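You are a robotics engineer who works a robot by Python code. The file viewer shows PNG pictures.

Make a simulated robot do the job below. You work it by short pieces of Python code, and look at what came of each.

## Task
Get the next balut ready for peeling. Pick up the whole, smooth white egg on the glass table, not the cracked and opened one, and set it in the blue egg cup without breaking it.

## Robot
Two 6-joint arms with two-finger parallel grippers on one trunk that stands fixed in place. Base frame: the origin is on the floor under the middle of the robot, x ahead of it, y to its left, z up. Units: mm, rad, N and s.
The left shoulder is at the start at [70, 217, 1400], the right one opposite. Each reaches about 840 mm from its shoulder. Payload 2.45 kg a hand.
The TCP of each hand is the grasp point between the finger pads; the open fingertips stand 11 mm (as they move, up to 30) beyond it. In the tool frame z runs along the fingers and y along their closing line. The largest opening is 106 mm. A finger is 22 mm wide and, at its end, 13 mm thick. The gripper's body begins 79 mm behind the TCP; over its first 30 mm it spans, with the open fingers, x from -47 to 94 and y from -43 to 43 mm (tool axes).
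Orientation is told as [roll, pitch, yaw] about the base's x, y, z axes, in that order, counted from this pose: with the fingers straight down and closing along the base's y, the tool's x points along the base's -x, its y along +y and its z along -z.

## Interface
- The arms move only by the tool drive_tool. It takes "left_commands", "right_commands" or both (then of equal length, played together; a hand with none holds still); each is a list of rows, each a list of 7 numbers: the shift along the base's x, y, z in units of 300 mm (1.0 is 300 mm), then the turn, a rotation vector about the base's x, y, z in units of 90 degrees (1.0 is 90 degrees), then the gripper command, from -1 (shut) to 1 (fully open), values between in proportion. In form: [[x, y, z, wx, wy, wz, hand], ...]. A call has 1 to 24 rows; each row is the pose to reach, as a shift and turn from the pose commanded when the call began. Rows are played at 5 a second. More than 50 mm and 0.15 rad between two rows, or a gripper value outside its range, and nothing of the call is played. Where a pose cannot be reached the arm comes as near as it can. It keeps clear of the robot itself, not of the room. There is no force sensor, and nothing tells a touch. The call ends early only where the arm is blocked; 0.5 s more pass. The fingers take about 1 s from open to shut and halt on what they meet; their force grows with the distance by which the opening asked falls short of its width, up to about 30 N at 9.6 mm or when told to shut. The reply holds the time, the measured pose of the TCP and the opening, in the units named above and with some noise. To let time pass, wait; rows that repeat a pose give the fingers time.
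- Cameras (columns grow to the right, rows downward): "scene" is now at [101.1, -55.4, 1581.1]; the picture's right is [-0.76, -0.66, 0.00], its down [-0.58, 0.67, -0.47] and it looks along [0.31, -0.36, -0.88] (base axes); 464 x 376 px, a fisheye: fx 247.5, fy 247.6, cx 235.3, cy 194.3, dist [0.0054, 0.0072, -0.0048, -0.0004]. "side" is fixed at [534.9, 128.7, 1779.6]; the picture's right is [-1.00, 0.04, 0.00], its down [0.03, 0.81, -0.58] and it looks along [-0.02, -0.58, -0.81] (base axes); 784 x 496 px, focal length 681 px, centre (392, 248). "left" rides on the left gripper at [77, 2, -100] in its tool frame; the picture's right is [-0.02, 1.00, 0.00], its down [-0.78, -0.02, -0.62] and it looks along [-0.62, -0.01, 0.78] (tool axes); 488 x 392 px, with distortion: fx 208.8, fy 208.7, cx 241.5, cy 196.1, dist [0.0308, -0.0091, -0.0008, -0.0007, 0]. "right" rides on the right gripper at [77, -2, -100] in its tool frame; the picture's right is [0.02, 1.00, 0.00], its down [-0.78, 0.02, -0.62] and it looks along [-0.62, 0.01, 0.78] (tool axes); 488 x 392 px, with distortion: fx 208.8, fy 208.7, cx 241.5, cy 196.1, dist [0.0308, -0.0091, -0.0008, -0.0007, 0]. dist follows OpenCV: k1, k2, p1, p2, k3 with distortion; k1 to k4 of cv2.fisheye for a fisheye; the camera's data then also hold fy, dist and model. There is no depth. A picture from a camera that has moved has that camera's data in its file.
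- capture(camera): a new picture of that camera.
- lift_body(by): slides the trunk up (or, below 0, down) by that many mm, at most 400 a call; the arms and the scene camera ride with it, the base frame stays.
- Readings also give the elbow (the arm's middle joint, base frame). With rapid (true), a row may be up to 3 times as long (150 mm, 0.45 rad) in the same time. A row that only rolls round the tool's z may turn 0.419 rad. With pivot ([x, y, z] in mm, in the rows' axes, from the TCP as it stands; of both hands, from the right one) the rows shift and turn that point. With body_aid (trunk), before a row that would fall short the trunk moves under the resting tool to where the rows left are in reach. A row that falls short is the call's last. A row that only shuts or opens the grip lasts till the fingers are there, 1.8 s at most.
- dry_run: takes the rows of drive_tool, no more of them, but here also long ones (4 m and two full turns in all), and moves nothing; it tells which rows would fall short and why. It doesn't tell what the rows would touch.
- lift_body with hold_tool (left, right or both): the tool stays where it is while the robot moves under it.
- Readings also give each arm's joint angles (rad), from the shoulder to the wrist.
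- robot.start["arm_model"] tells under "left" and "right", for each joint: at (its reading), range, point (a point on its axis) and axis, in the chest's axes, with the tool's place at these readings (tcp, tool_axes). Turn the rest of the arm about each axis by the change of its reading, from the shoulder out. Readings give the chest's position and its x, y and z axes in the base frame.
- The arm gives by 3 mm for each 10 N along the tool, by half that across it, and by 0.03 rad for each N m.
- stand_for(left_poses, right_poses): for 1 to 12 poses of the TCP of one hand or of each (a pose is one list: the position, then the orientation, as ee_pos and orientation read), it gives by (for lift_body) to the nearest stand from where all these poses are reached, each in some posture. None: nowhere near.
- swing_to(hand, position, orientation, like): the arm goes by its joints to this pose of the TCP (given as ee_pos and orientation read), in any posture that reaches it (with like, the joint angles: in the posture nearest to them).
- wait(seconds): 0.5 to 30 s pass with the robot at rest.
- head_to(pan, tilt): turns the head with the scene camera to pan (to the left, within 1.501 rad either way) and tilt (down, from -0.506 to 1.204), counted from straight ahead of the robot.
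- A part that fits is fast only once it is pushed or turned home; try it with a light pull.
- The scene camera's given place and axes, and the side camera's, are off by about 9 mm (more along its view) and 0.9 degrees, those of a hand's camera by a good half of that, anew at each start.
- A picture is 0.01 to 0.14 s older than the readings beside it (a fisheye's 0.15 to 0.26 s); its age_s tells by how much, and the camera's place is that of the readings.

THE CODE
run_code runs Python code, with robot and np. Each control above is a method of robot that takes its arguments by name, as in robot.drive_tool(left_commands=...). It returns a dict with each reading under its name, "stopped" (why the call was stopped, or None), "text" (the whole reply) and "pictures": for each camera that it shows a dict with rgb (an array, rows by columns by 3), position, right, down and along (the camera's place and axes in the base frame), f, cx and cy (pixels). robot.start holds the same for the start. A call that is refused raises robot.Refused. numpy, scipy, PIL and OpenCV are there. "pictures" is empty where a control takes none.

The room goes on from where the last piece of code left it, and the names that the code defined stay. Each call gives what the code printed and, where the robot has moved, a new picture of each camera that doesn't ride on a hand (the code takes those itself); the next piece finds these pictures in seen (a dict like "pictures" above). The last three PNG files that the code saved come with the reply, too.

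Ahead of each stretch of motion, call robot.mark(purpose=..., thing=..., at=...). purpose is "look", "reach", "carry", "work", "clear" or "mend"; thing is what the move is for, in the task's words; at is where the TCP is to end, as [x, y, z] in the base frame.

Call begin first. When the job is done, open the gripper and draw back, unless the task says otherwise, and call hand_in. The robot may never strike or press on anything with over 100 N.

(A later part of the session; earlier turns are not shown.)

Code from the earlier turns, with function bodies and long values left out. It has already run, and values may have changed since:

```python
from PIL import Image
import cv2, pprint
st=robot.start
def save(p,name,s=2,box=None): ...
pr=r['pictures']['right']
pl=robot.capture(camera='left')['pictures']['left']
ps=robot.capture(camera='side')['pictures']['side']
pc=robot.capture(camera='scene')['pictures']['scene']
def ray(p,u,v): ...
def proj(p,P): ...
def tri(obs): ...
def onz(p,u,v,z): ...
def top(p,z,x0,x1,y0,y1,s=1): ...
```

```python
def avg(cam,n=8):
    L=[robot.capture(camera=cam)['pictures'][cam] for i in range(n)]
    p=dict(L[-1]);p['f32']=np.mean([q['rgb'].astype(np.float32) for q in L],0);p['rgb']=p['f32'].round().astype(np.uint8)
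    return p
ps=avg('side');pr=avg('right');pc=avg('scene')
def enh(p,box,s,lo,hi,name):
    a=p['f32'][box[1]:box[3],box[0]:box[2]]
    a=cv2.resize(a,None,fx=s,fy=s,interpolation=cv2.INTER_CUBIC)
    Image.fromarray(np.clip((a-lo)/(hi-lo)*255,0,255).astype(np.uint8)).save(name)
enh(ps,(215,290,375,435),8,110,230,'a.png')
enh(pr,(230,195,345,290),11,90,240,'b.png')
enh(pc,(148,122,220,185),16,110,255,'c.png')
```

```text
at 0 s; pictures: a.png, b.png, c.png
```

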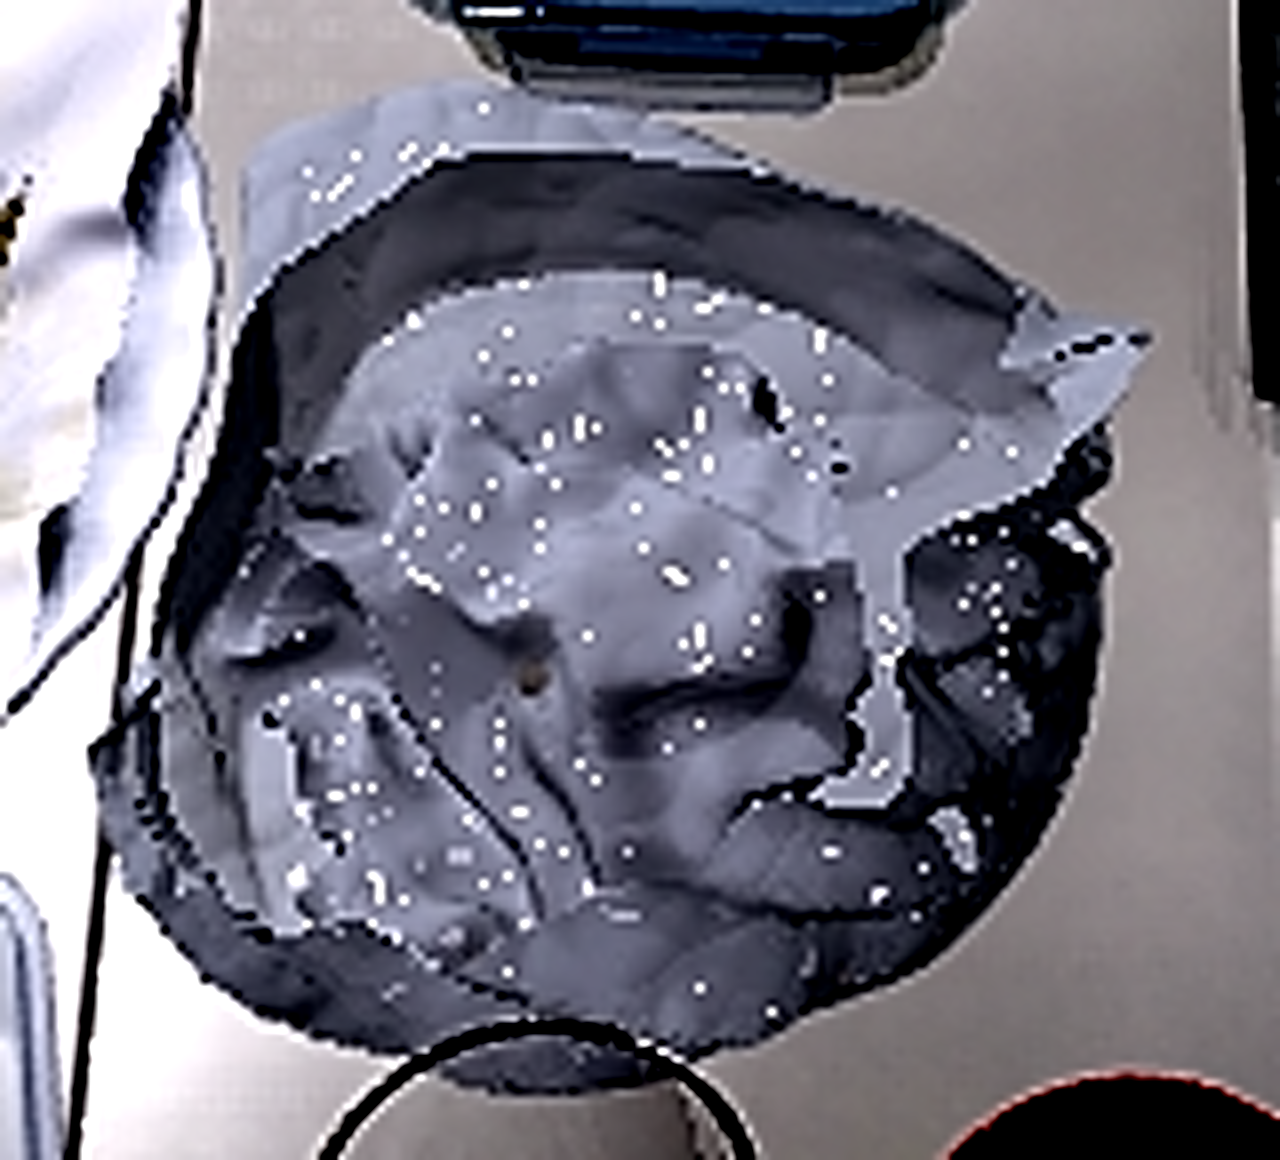

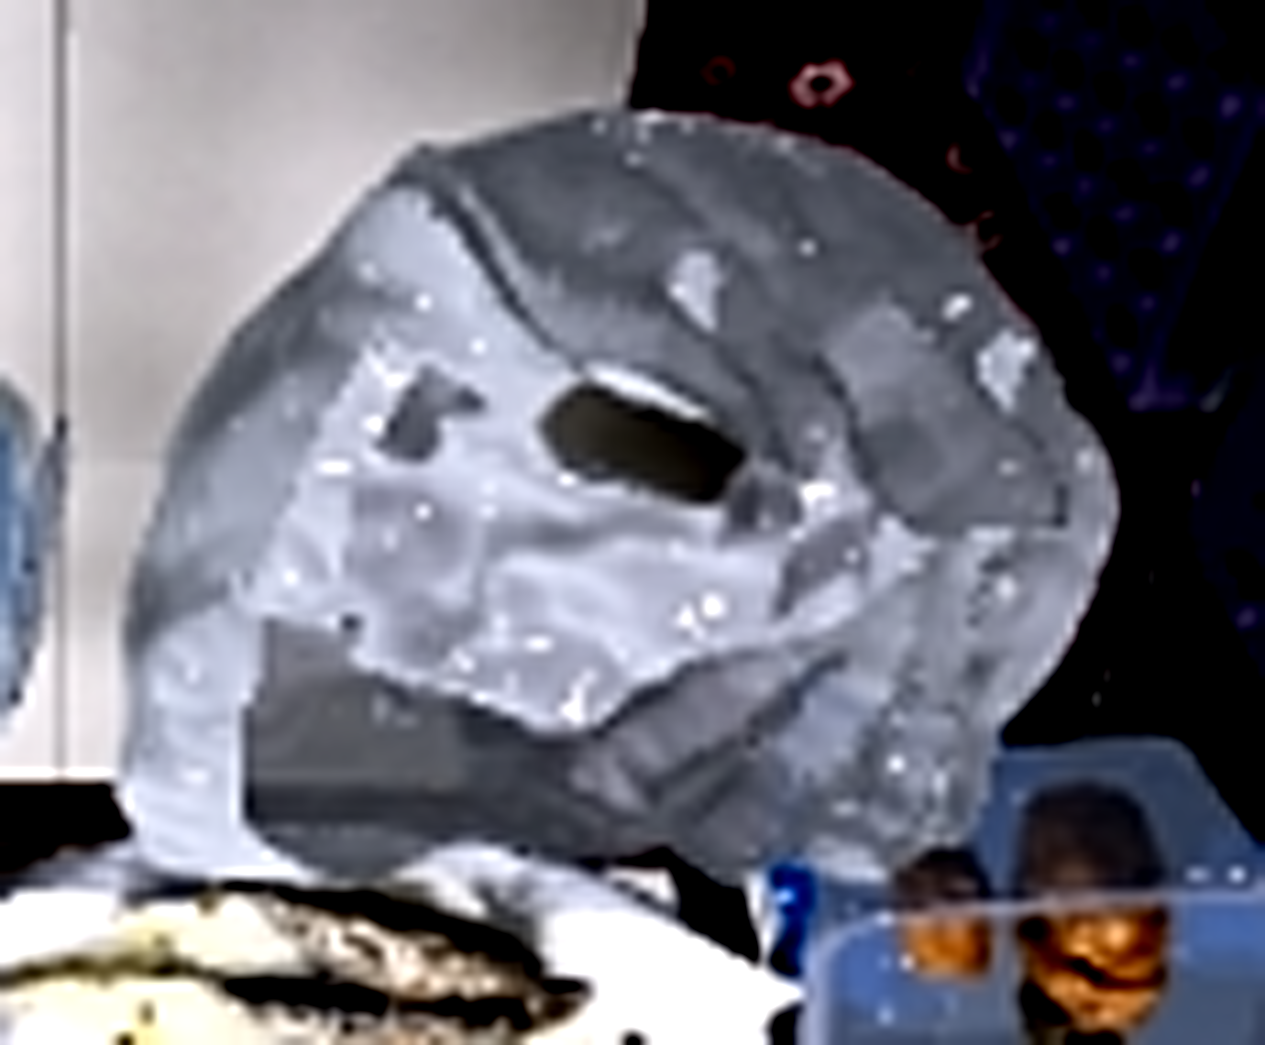

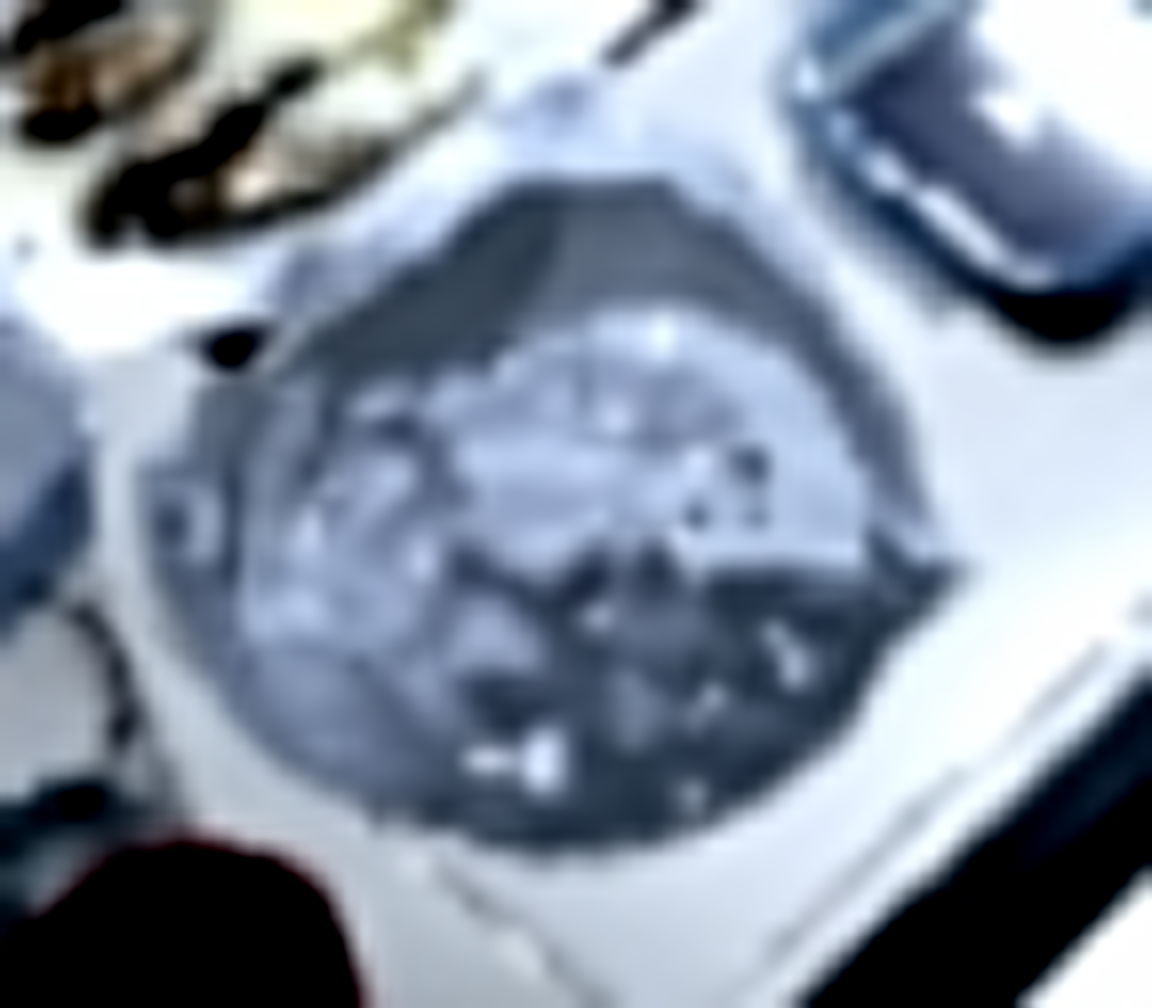

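```python
print(tri([(pr,230+640/11,195+440/11),(ps,215+680/8,290+600/8)]))
print(tri([(pr,230+640/11,195+440/11),(ps,215+810/8,290+620/8)]))
for z in (740,760,780,800,820): 
    P=onz(pr,230+640/11,195+440/11,z);print(z,P.round(),(proj(ps,P)[0]-[215,290])*8,(proj(pc,P)[0]-[148,122])*16)
print('tip',tri([(pr,230+420/11,195+155/11),(ps,215+1145/8,290+335/8),(pc,148+955/16,122+570/16)]))
print('red rim',tri([(ps,200+780/5,280+872/5),(pc,40+597/5,30+772/5)]))
print('glass rim',onz(ps,200+405/5,280+832/5,860))
for P in ([660,-380,790],[545,-617,830],[600,-380,950]):
    for pit in (0,-0.3,-0.6):
        print(P,pit,robot.stand_for(right_poses=[P+[0,pit,0]])['text'])
enh(ps,(0,130,420,496),3,120,255,'a.png')
```

```text
(array([ 665.27896941, -368.15394957,  762.16669159]), [3.1, 3.1])
(array([ 643.58222108, -366.46032009,  772.36567748]), [6.5, 6.5])
740 [ 687. -358.  740.] [592.56468658 705.99574643] [477.59958446 610.62548464]
760 [ 664. -366.  760.] [693.98301157 627.78529464] [539.84198294 593.56953018]
780 [ 642. -373.  780.] [797.52982172 547.93342562] [605.28090513 575.78560816]
800 [ 619. -380.  800.] [903.27283399 466.38791829] [674.12878154 557.23845632]
820 [ 596. -387.  820.] [1011.28266865  383.09431264] [746.61214076 537.8921912 ]
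tip (array([ 571.11676244, -425.49531512,  778.10012945]), [2.8, 4.8, 7.0])
red rim (array([ 574.31544326, -194.49834633,  859.62792618]), [8.0, 8.0])
glass rim [ 675.47206142 -201.02177122  860.        ]
[660, -380, 790] 0 by: None
[660, -380, 790] -0.3 by: -400.0
[660, -380, 790] -0.6 by: -400.0
[545, -617, 830] 0 by: None
[545, -617, 830] -0.3 by: -300.0
[545, -617, 830] -0.6 by: -400.0
[600, -380, 950] 0 by: -100.0
[600, -380, 950] -0.3 by: -200.0
[600, -380, 950] -0.6 by: -100.0
at 0 s; pictures: scene, side, a.png
```

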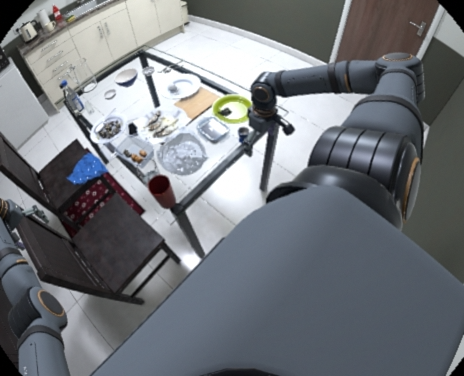

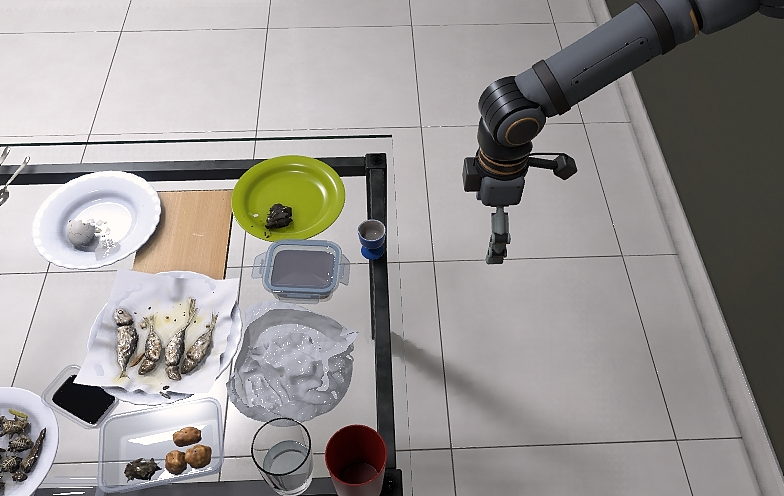

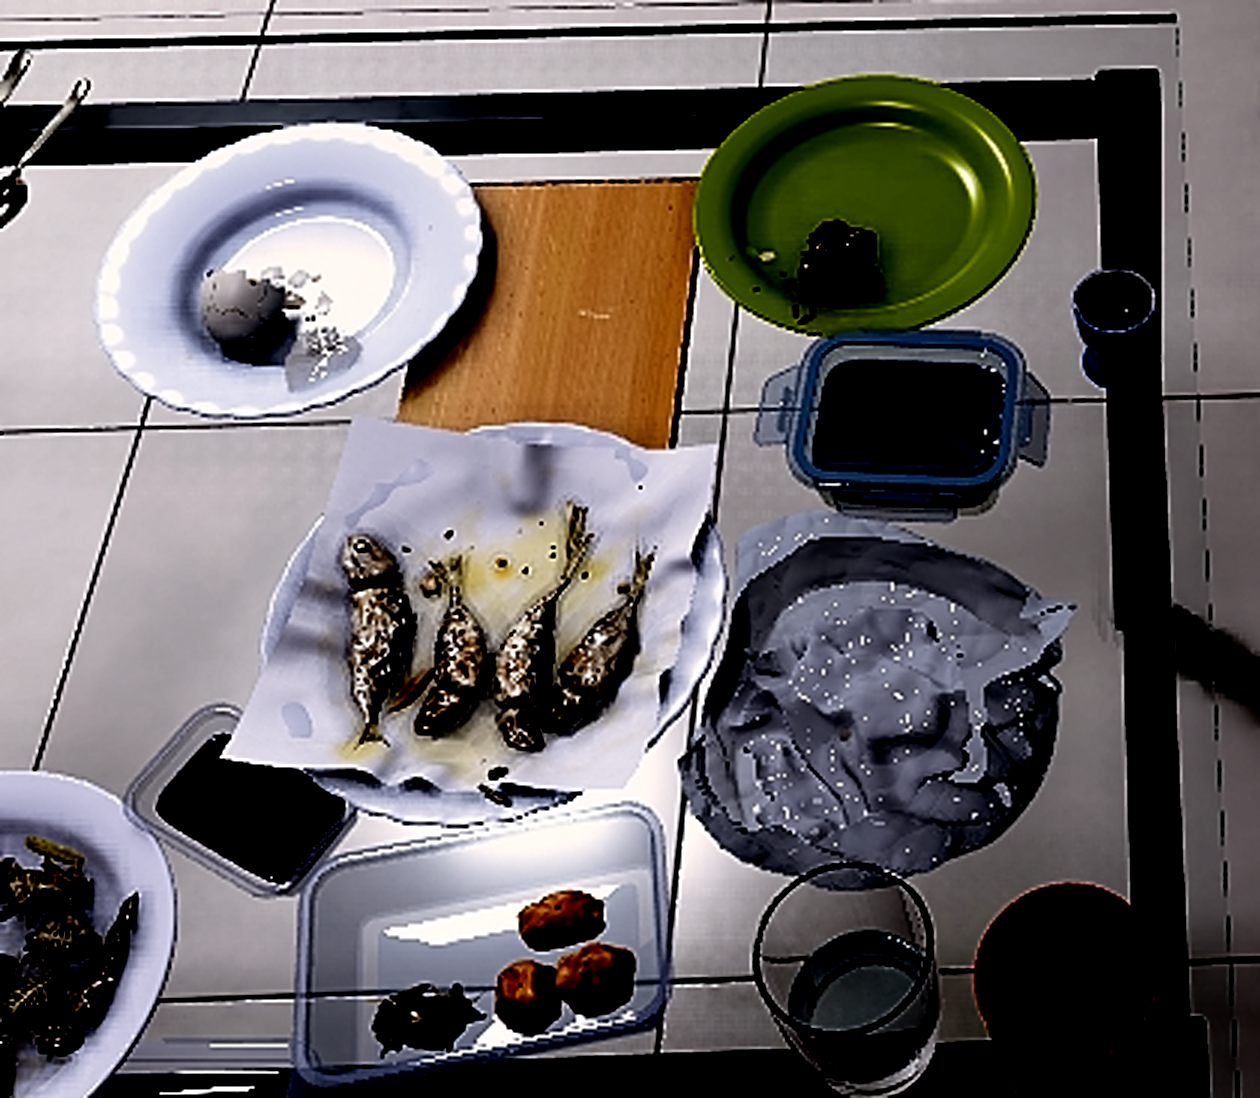

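```python
from scipy.spatial.transform import Rotation as Ro
from scipy.optimize import least_squares
AM=st['arm_model']
R0=np.diag([-1.,1,-1])
def Rt(rpy): return Ro.from_euler('xyz',rpy).as_matrix()@R0
def rpy(R): return Ro.from_matrix(R@R0.T).as_euler('xyz')
def fk(side,q,chest):
    m=AM[side];R=np.eye(3);t=np.zeros(3);pts=[]
    for i in range(7):
        a=np.array(m['axis'][i]);p=np.array(m['point'][i]);pts.append(R@p+t+chest)
        if np.linalg.norm(a)<.5: continue
        Ri=Ro.from_rotvec(a/np.linalg.norm(a)*(q[i]-m['at'][i])).as_matrix()
        t=t+R@(p-Ri@p);R=R@Ri
    return R@np.array(m['tcp'])+t+chest,R@np.array(m['tool_axes']).T,pts
def ik(side,P,R,dz,q0=None):
    m=AM[side];chest=np.array([5.5,-2.5,1397+dz]);idx=[0,1,3,4,5,6]
    q=np.array(m['at'] if q0 is None else q0,float);rg=np.array(m['range'])[idx]
    def f(x):
        q[idx]=x;p,r,_=fk(side,q,chest)
        return np.r_[p-P,300*Ro.from_matrix(r@R.T).as_rotvec()]
    s=least_squares(f,np.clip(q[idx],rg[:,0]+1e-3,rg[:,1]-1e-3),bounds=(rg[:,0],rg[:,1]));e=f(s.x)
    return q.copy(),np.linalg.norm(e),fk(side,q,chest)[2]
np.set_printoptions(precision=2,suppress=True,linewidth=160)
for dz in (-100,-200,-300):
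  for P,o in (([660,-370,770],[0,-0.3,-0.25]),([660,-370,770],[0,-0.6,-0.25]),([660,-370,770],[0,-0.9,-0.25]),([545,-617,820],[0,-0.3,-0.7]),([545,-617,820],[0,-0.6,-0.7]),([545,-617,820],[0,-0.9,-0.7]),([540,-370,900],[0,0,-0.2])):
    q,e,pts=ik('right',np.array(P),Rt(o),dz);print(dz,P,o,q,round(e,1),pts[3].round())
save(pc,'scene.png',4,(0,120,260,376))
```

```text
-100 [660, -370, 770] [0, -0.3, -0.25] [ 0.92  0.22  0.    0.19  0.14 -0.81  0.01] 7.8 [ 320. -282. 1145.]
-100 [660, -370, 770] [0, -0.6, -0.25] [ 0.53  0.22  0.    0.76  0.13 -0.71  0.12] 0.0 [ 243. -283. 1062.]
-100 [660, -370, 770] [0, -0.9, -0.25] [ 0.37  0.21  0.    0.86 -0.03 -0.35  0.29] 0.0 [ 204. -279. 1037.]
-100 [545, -617, 820] [0, -0.3, -0.7] [ 0.72  0.64  0.    0.44  0.45 -1.    0.12] 0.0 [ 251. -395. 1138.]
-100 [545, -617, 820] [0, -0.6, -0.7] [ 0.3   0.68  0.    0.94  0.41 -0.81  0.43] 0.0 [ 170. -404. 1086.]
-100 [545, -617, 820] [0, -0.9, -0.7] [ 0.13  0.64  0.    1.06  0.03 -0.52  0.82] 0.0 [ 132. -396. 1066.]
-100 [540, -370, 900] [0, 0, -0.2] [ 0.47  0.39  0.    1.33  0.35 -1.81  0.11] 0.0 [ 223. -330. 1066.]
-200 [660, -370, 770] [0, -0.3, -0.25] [ 0.7   0.26  0.    0.87  0.17 -1.3   0.09] 0.0 [ 280. -295.  998.]
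-200 [660, -370, 770] [0, -0.6, -0.25] [ 0.44  0.28  0.    1.2   0.16 -1.06  0.17] 0.0 [ 220. -300.  952.]
-200 [660, -370, 770] [0, -0.9, -0.25] [ 0.26  0.27  0.    1.31  0.05 -0.71  0.28] 0.0 [ 174. -298.  929.]
-200 [545, -617, 820] [0, -0.3, -0.7] [ 0.56  0.77  0.    0.93  0.55 -1.34  0.28] 0.0 [ 210. -425. 1032.]
-200 [545, -617, 820] [0, -0.6, -0.7] [ 0.22  0.86  0.    1.26  0.54 -1.06  0.55] 0.0 [ 142. -443. 1015.]
-200 [545, -617, 820] [0, -0.9, -0.7] [ 0.    0.87  0.    1.41  0.22 -0.77  0.89] 0.0 [ 101. -445. 1006.]
-200 [540, -370, 900] [0, 0, -0.2] [-0.84  2.57  0.    1.58  2.63 -0.69  0.16] 31.7 [ 276. -379. 1344.]
-300 [660, -370, 770] [0, -0.3, -0.25] [-0.98  2.57  0.    1.45  2.86 -0.31 -0.06] 83.6 [ 294. -379. 1214.]
-300 [660, -370, 770] [0, -0.6, -0.25] [ 0.49  0.33  0.    1.43  0.2  -1.34  0.19] 0.0 [ 230. -315.  864.]
-300 [660, -370, 770] [0, -0.9, -0.25] [ 0.28  0.35  0.    1.58  0.11 -0.99  0.29] 0.0 [ 179. -319.  838.]
-300 [545, -617, 820] [0, -0.3, -0.7] [-0.96  2.28  0.    1.1   2.47 -0.7   0.35] 0.0 [ 246. -444. 1186.]
-300 [545, -617, 820] [0, -0.6, -0.7] [-0.76  2.1   0.    1.43  1.49 -0.47  1.12] 0.0 [ 196. -474. 1188.]
-300 [545, -617, 820] [0, -0.9, -0.7] [-0.07  1.18  0.    1.61  0.45 -0.91  1.02] 0.0 [  93. -493.  984.]
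-300 [540, -370, 900] [0, 0, -0.2] [-0.61  2.57  0.    1.59  2.6  -0.9   0.19] 27.4 [ 239. -379. 1286.]
at 0 s; pictures: scene.png
```

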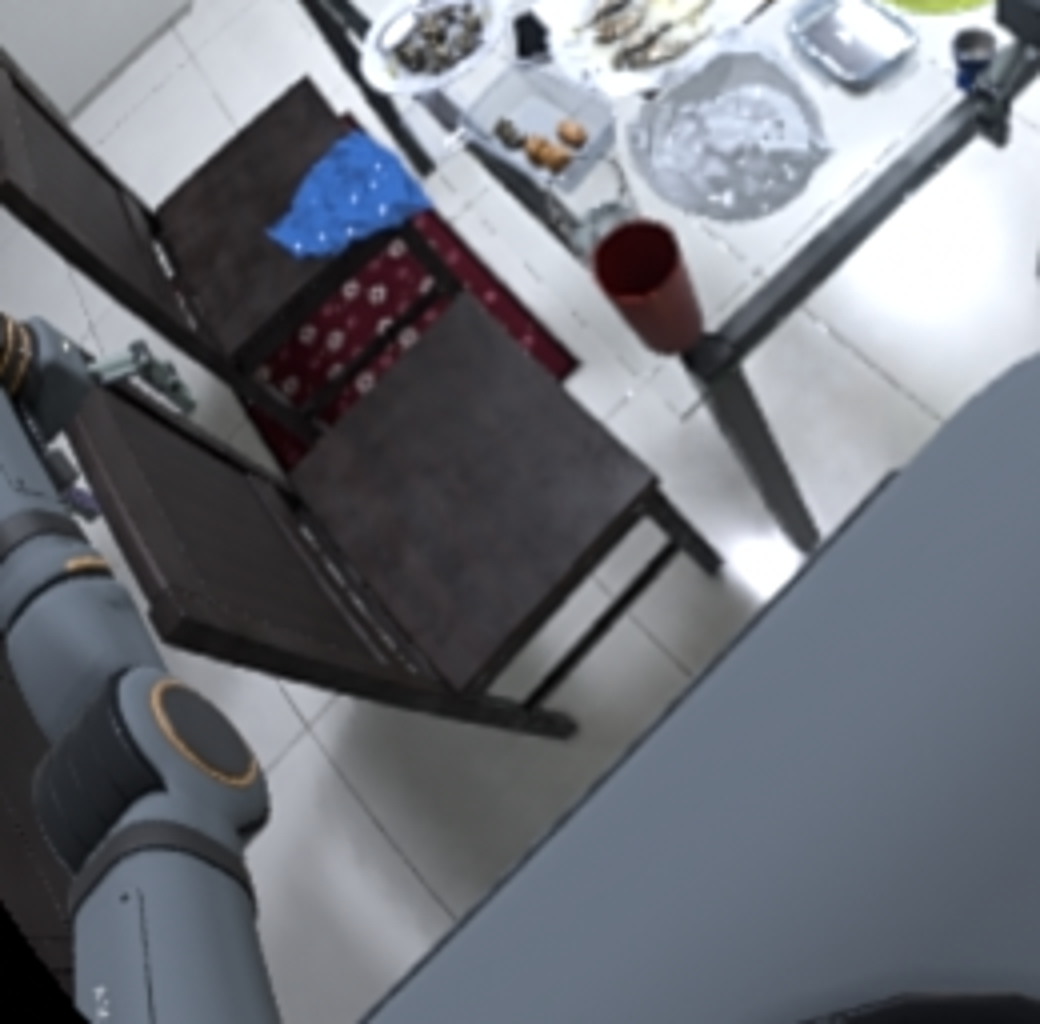

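```python
print(tri([(pc,178/4,120+625/4),(pl,697/2,143/2)]))
print(tri([(pc,655/4,120+482/4),(pl,260/2,87/2)]))
print(tri([(pc,468/4,120+690/4),(pl,531/2,72/2)]))
for z in (900,950,1000): print(onz(pl,650/2,192/2,z),onz(pl,585/2,580/2,z))
```

```text
(array([601.23, 316.49, 918.85]), [7.1, 7.1])
(array([593.23, -89.11, 443.4 ]), [1.0, 1.0])
(array([586.79, 279.25, 410.06]), [7.8, 7.8])
[626.91 312.77 900.  ] [1072.8   332.85  900.  ]
[614.92 294.55 950.  ] [976.07 310.81 950.  ]
[ 602.92  276.33 1000.  ] [ 879.34  288.78 1000.  ]
at 0 s; pictures: none, as the robot has not moved
```

```python
robot.mark(purpose='reach',thing='whole white egg',at=[367,-482,868])
r=robot.lift_body(by=-120);print(r['text'])
pr2=avg('right',6);ps2=avg('side',4);pc2=avg('scene',4)
save(pr2,'right.png',2)
print(proj(pr2,[665,-368,762]))
u,v=proj(pr2,[665,-368,762])[0].astype(int)
enh(pr2,(u-70,v-55,u+70,v+45),9,60,250,'b.png')
```

```text
clock: 2.1
left_ee_pos: [640.8, 216.2, 944.7]
left_orientation: [0.003, 0.001, 0.0]
left_grip_width: 106.1
left_joint angles: [0.878, 0.0, 0.0, 0.944, -0.002, -1.822, -0.002]
left_elbow: [318.5, 217.3, 1114.0]
right_ee_pos: [367.7, -481.5, 868.3]
right_orientation: [0.002, 0.003, -0.001]
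right_grip_width: 105.9
right_joint angles: [-0.555, 1.541, 0.0, 1.766, 1.422, -1.035, 0.229]
right_elbow: [91.7, -514.7, 1257.2]
trunk travel left (down, up): [-752.0, 188.0]
chest position: [3.2, -2.6, 1279.3]
chest axes: [[1.0, 0.0, -0.0026], [0.0, 1.0, 0.0013], [0.0026, -0.0013, 1.0]]
head pan, tilt: [-0.855, 1.079]
[[298.13 284.95]]
at 2 s; pictures: scene, side, right.png, b.png
```

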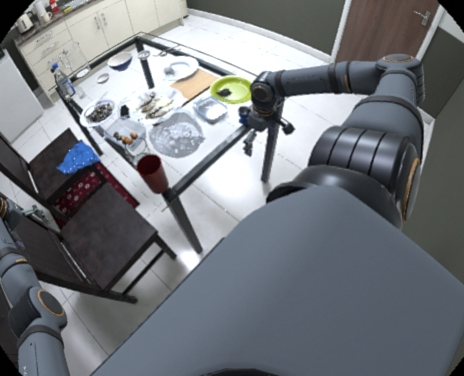

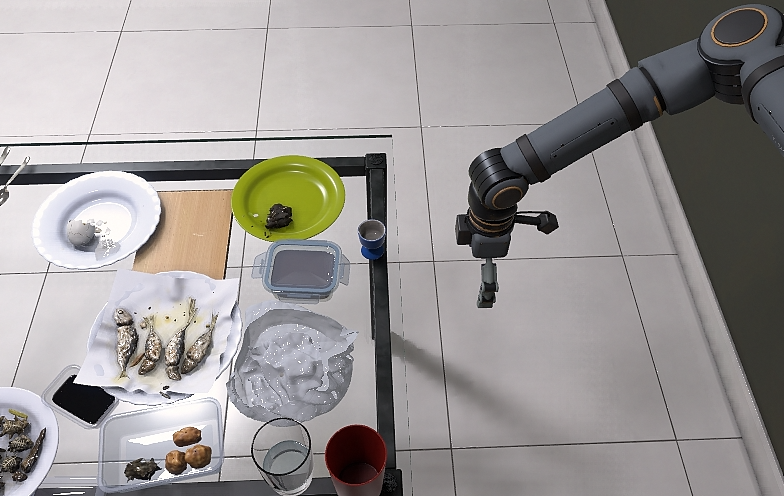

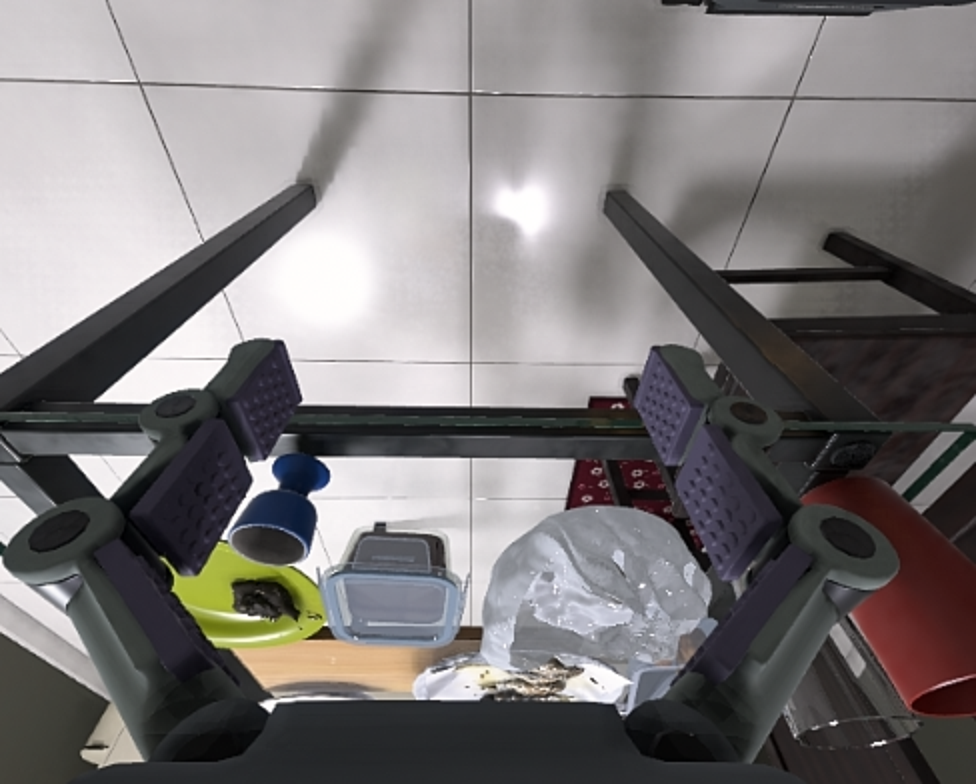

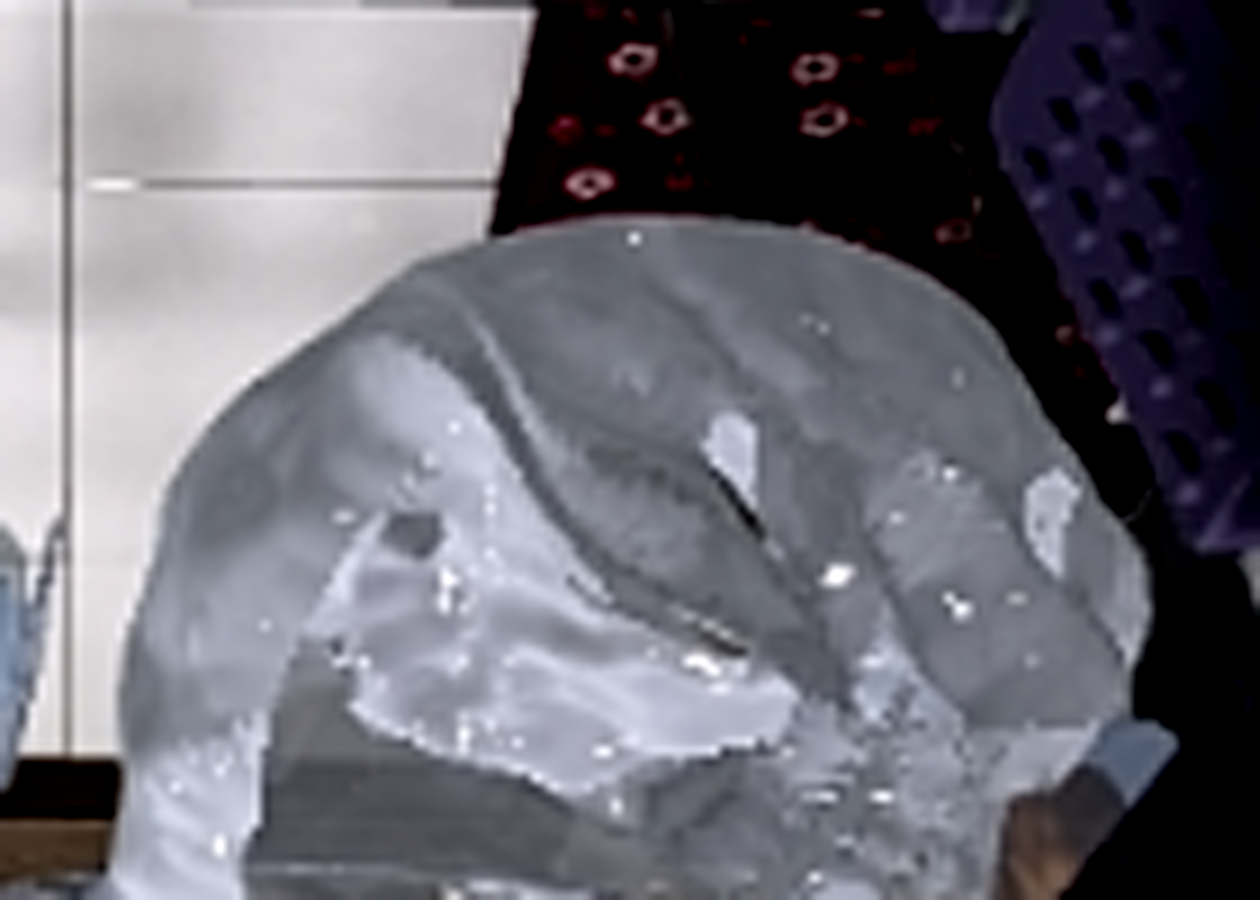

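```python
cmdP=np.array([367.2,-481.8,868.2]);cmdR=Rt([0.002,0.001,-0.001]);cmdG=1.0
from scipy.spatial.transform import Slerp
def plan(wps,step=40,astep=0.11):
    # wps: list of (P,R,g); smooth pass through the waypoints, eased at both ends
    Ps=[cmdP]+[np.array(w[0],float) for w in wps];Rs=[cmdR]+[w[1] for w in wps];Gs=[cmdG]+[w[2] for w in wps]
    L=[max(np.linalg.norm(Ps[i+1]-Ps[i])/step,Ro.from_matrix(Rs[i+1]@Rs[i].T).magnitude()/astep,1e-3) for i in range(len(wps))]
    T=np.r_[0,np.cumsum(L)];n=int(np.ceil(T[-1]*1.15))+1
    w=np.ones(n);w[0]=.6;w[-1]=.5
    s=np.cumsum(w)/w.sum()*T[-1];s[-1]=T[-1]
    from scipy.interpolate import PchipInterpolator as PI
    fp=PI(T,np.array(Ps));sl=Slerp(T,Ro.from_matrix(np.array(Rs)))
    rows=[]
    for t in s:
        rows.append([*((fp(t)-cmdP)/300),*((sl(t)*Ro.from_matrix(cmdR).inv()).as_rotvec()/(np.pi/2)),float(np.interp(t,T,Gs))])
    return [[float(x) for x in r_] for r_ in rows]
def go(wps,step=40,astep=0.11,dry=False,extra=[]):
    global cmdP,cmdR,cmdG
    rows=plan(wps,step,astep)
    for g in extra: rows.append(rows[-1][:6]+[g])
    if dry: print(len(rows),robot.dry_run(right_commands=rows)['text']);return
    r=robot.drive_tool(right_commands=rows)
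    cmdP=np.array(wps[-1][0],float);cmdR=wps[-1][1];cmdG=rows[-1][6]
    print(r['stopped'],{k:v for k,v in r.items() if k.startswith('right') or k in('clock','chest position')})
    return r
W=[([525,-405,870],Rt([0,-0.05,0]),1.0)]
go(W,dry=True)
robot.mark(purpose='reach',thing='whole white egg',at=W[-1][0])
r=go(W)
pr3=avg('right',6);save(pr3,'right.png',2)
u,v=proj(pr3,[665,-368,762])[0].astype(int)
enh(pr3,(u-90,v-70,u+90,v+70),7,60,250,'b.png')
```

```text
7 every row is in reach
None {'clock': 4.7, 'right_ee_pos': [521.3, -404.5, 871.7], 'right_orientation': [-0.002, -0.045, 0.002], 'right_grip_width': 105.9, 'right_joint angles': [0.363, 0.515, 0.0, 1.403, 0.494, -1.738, -0.086], 'right_elbow': [189.6, -361.9, 1047.7], "right joints allow a turn about the tool's z of": [2.967, -2.793], 'chest position': [5.0, -2.6, 1278.9]}
at 5 s; pictures: scene, side, right.png, b.png
```

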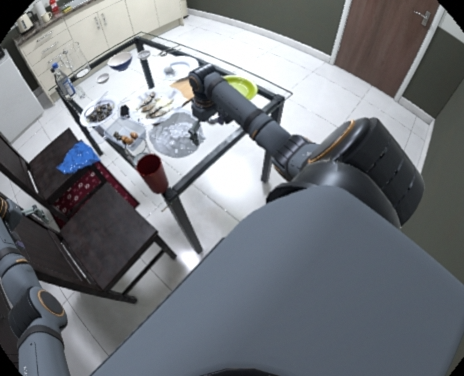

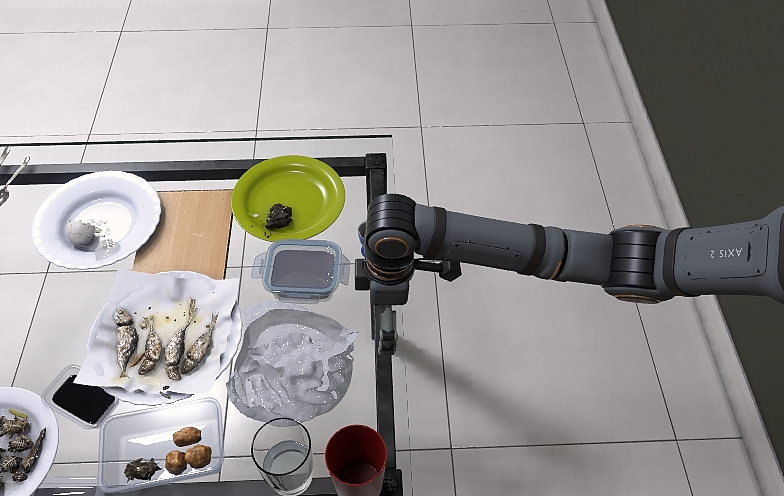

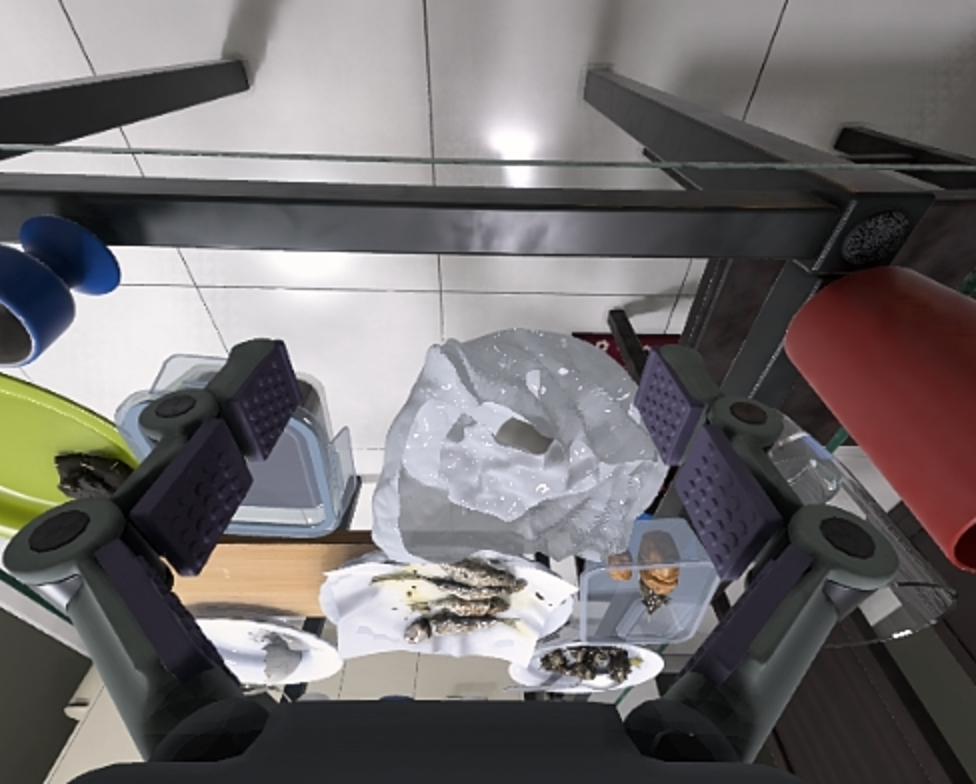

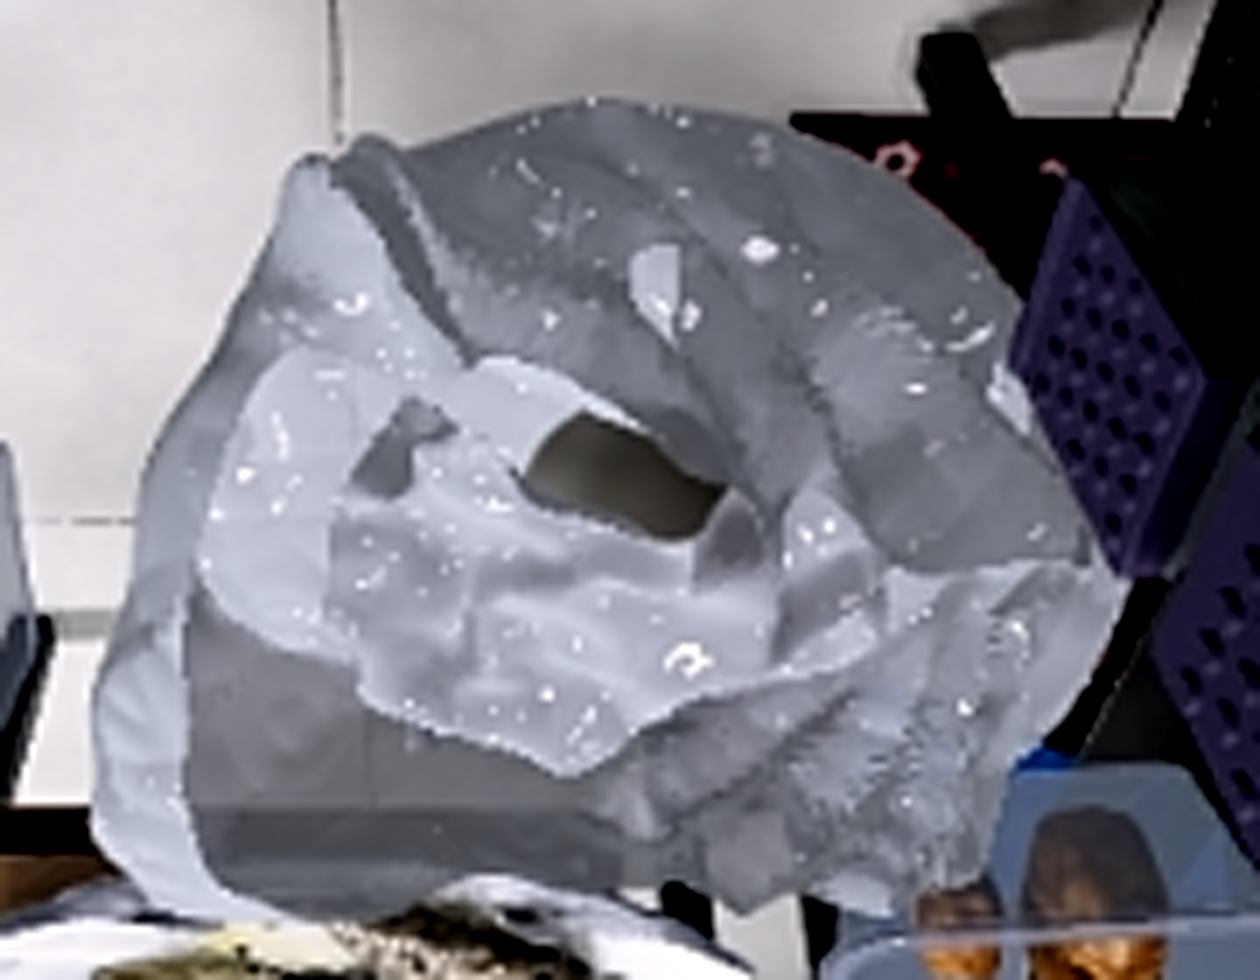

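```python
W=[([615,-378,868],Rt([0,-0.1,0]),1.0)]
go(W,dry=True)
robot.mark(purpose='reach',thing='whole white egg',at=W[-1][0])
r=go(W)
pr4=avg('right',8);save(pr4,'right.png',2)
u,v=proj(pr4,[665,-368,762])[0].astype(int)
enh(pr4,(u-100,v-80,u+100,v+90),6,60,250,'b.png')
```

```text
4 every row is in reach
None {'clock': 6.1, 'right_ee_pos': [613.5, -375.9, 869.5], 'right_orientation': [-0.004, -0.098, 0.002], 'right_grip_width': 105.9, 'right_joint angles': [0.681, 0.323, 0.0, 0.988, 0.265, -1.59, -0.178], 'right_elbow': [269.2, -310.8, 1077.2], "right joints allow a turn about the tool's z of": [3.142, -2.793], 'chest position': [5.4, -2.5, 1278.9]}
at 6 s; pictures: scene, side, right.png, b.png
```

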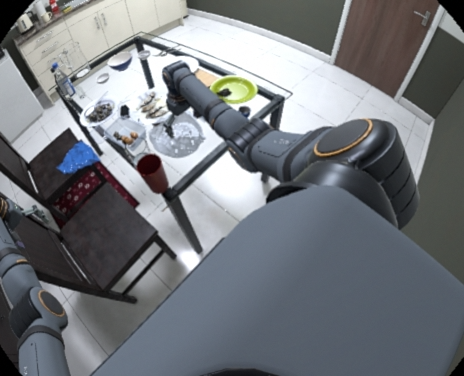

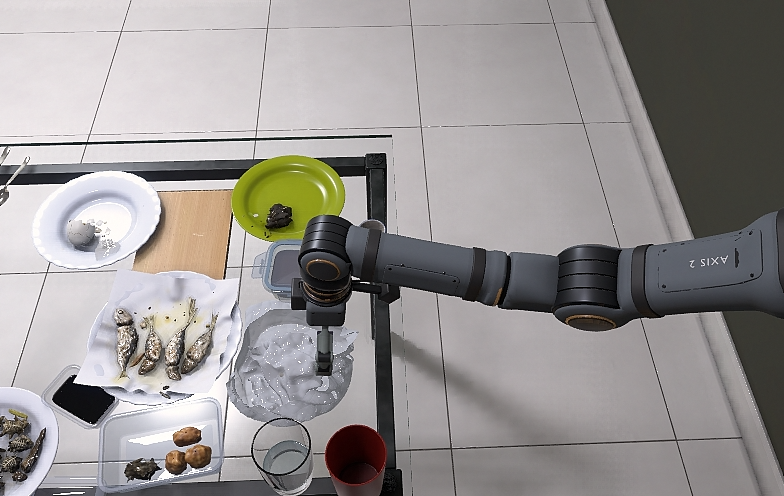

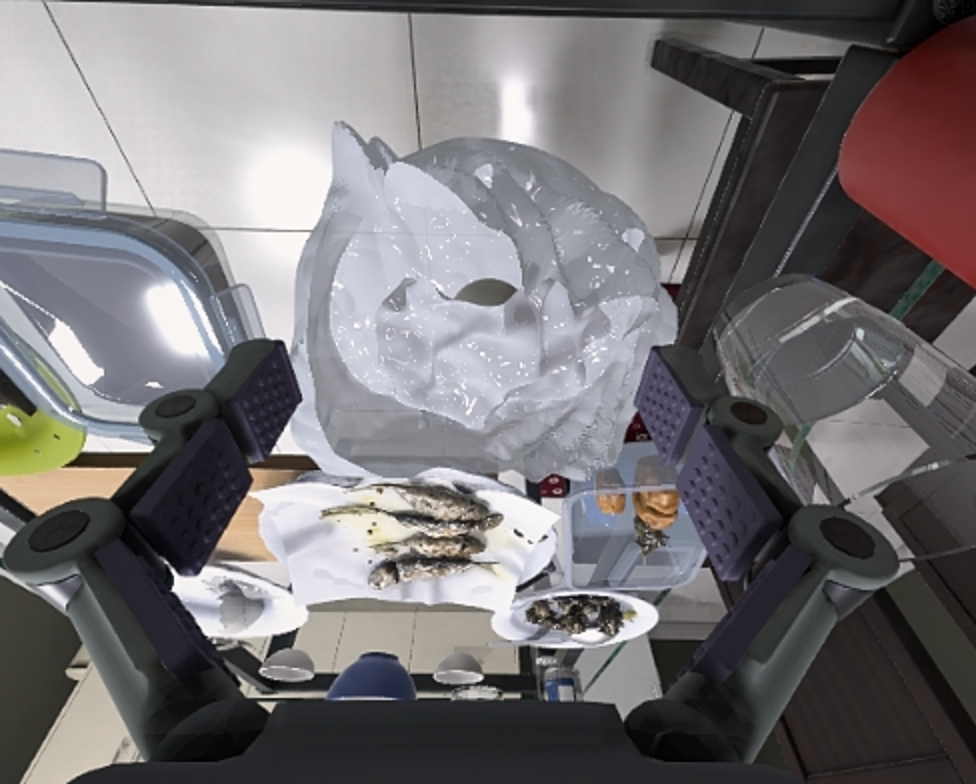

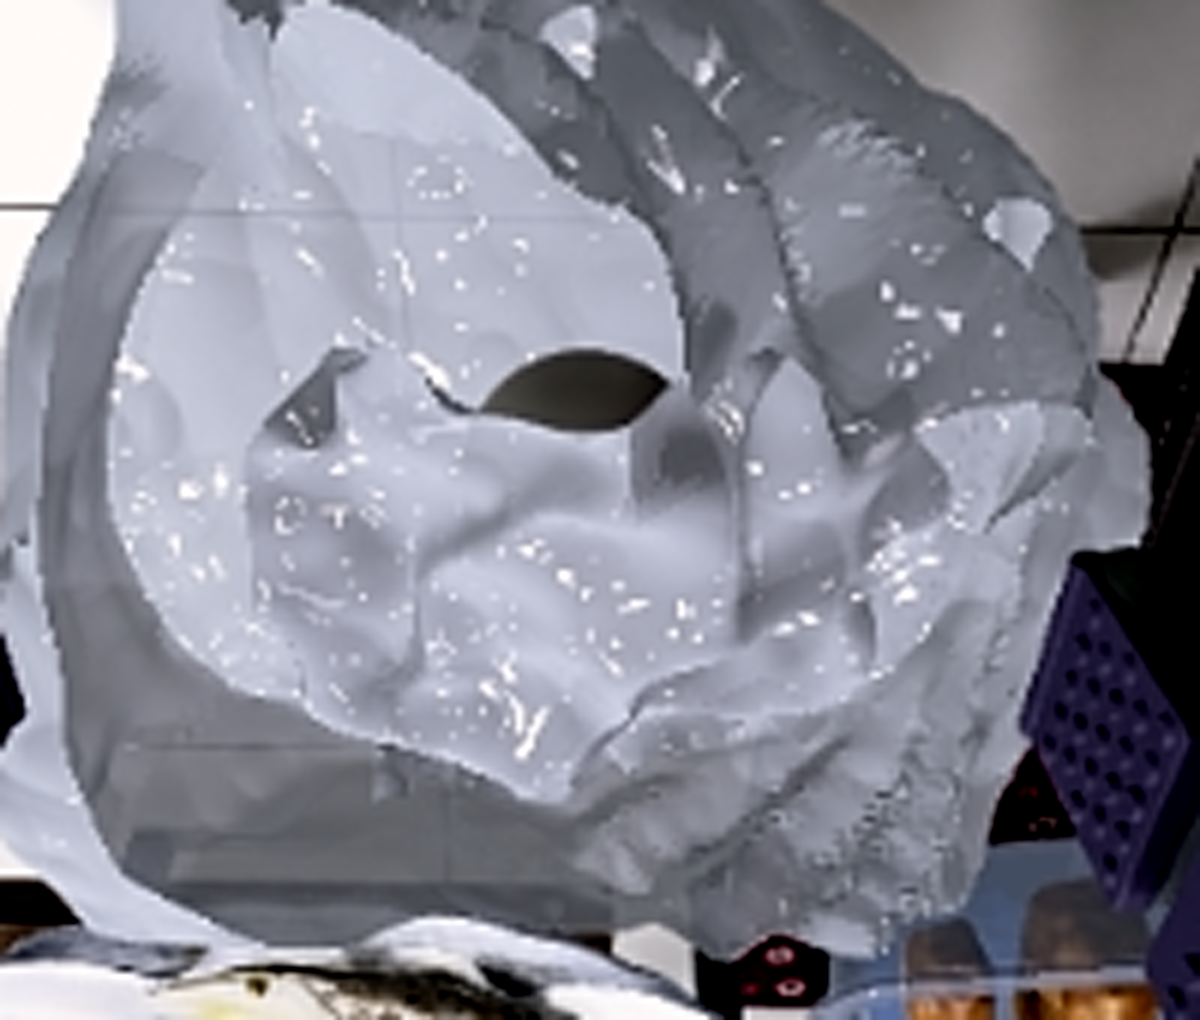

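```python
pr4=avg('right',24)
box=(175,115,305,225);print(u,v)
a=pr4['f32'][box[1]:box[3],box[0]:box[2]]
enh(pr4,box,10,130,230,'a.png')
c=cv2.GaussianBlur(a[...,0]-a[...,2],(0,0),0.6);print(np.percentile(c,[1,10,50,90,99]))
c2=cv2.GaussianBlur(a[...,0]-a[...,1],(0,0),0.8)
def g(c,name,s=10,q=(3,97)):
    lo,hi=np.percentile(c,q);Image.fromarray(np.clip((cv2.resize(c,None,fx=s,fy=s,interpolation=cv2.INTER_CUBIC)-lo)/(hi-lo)*255,0,255).astype(np.uint8)).save(name)
g(c,'b.png');g(c2,'c.png')
```

```text
247 161
[-16.62 -15.67 -13.24  -7.08   4.44]
at 6 s; pictures: a.png, b.png, c.png
```

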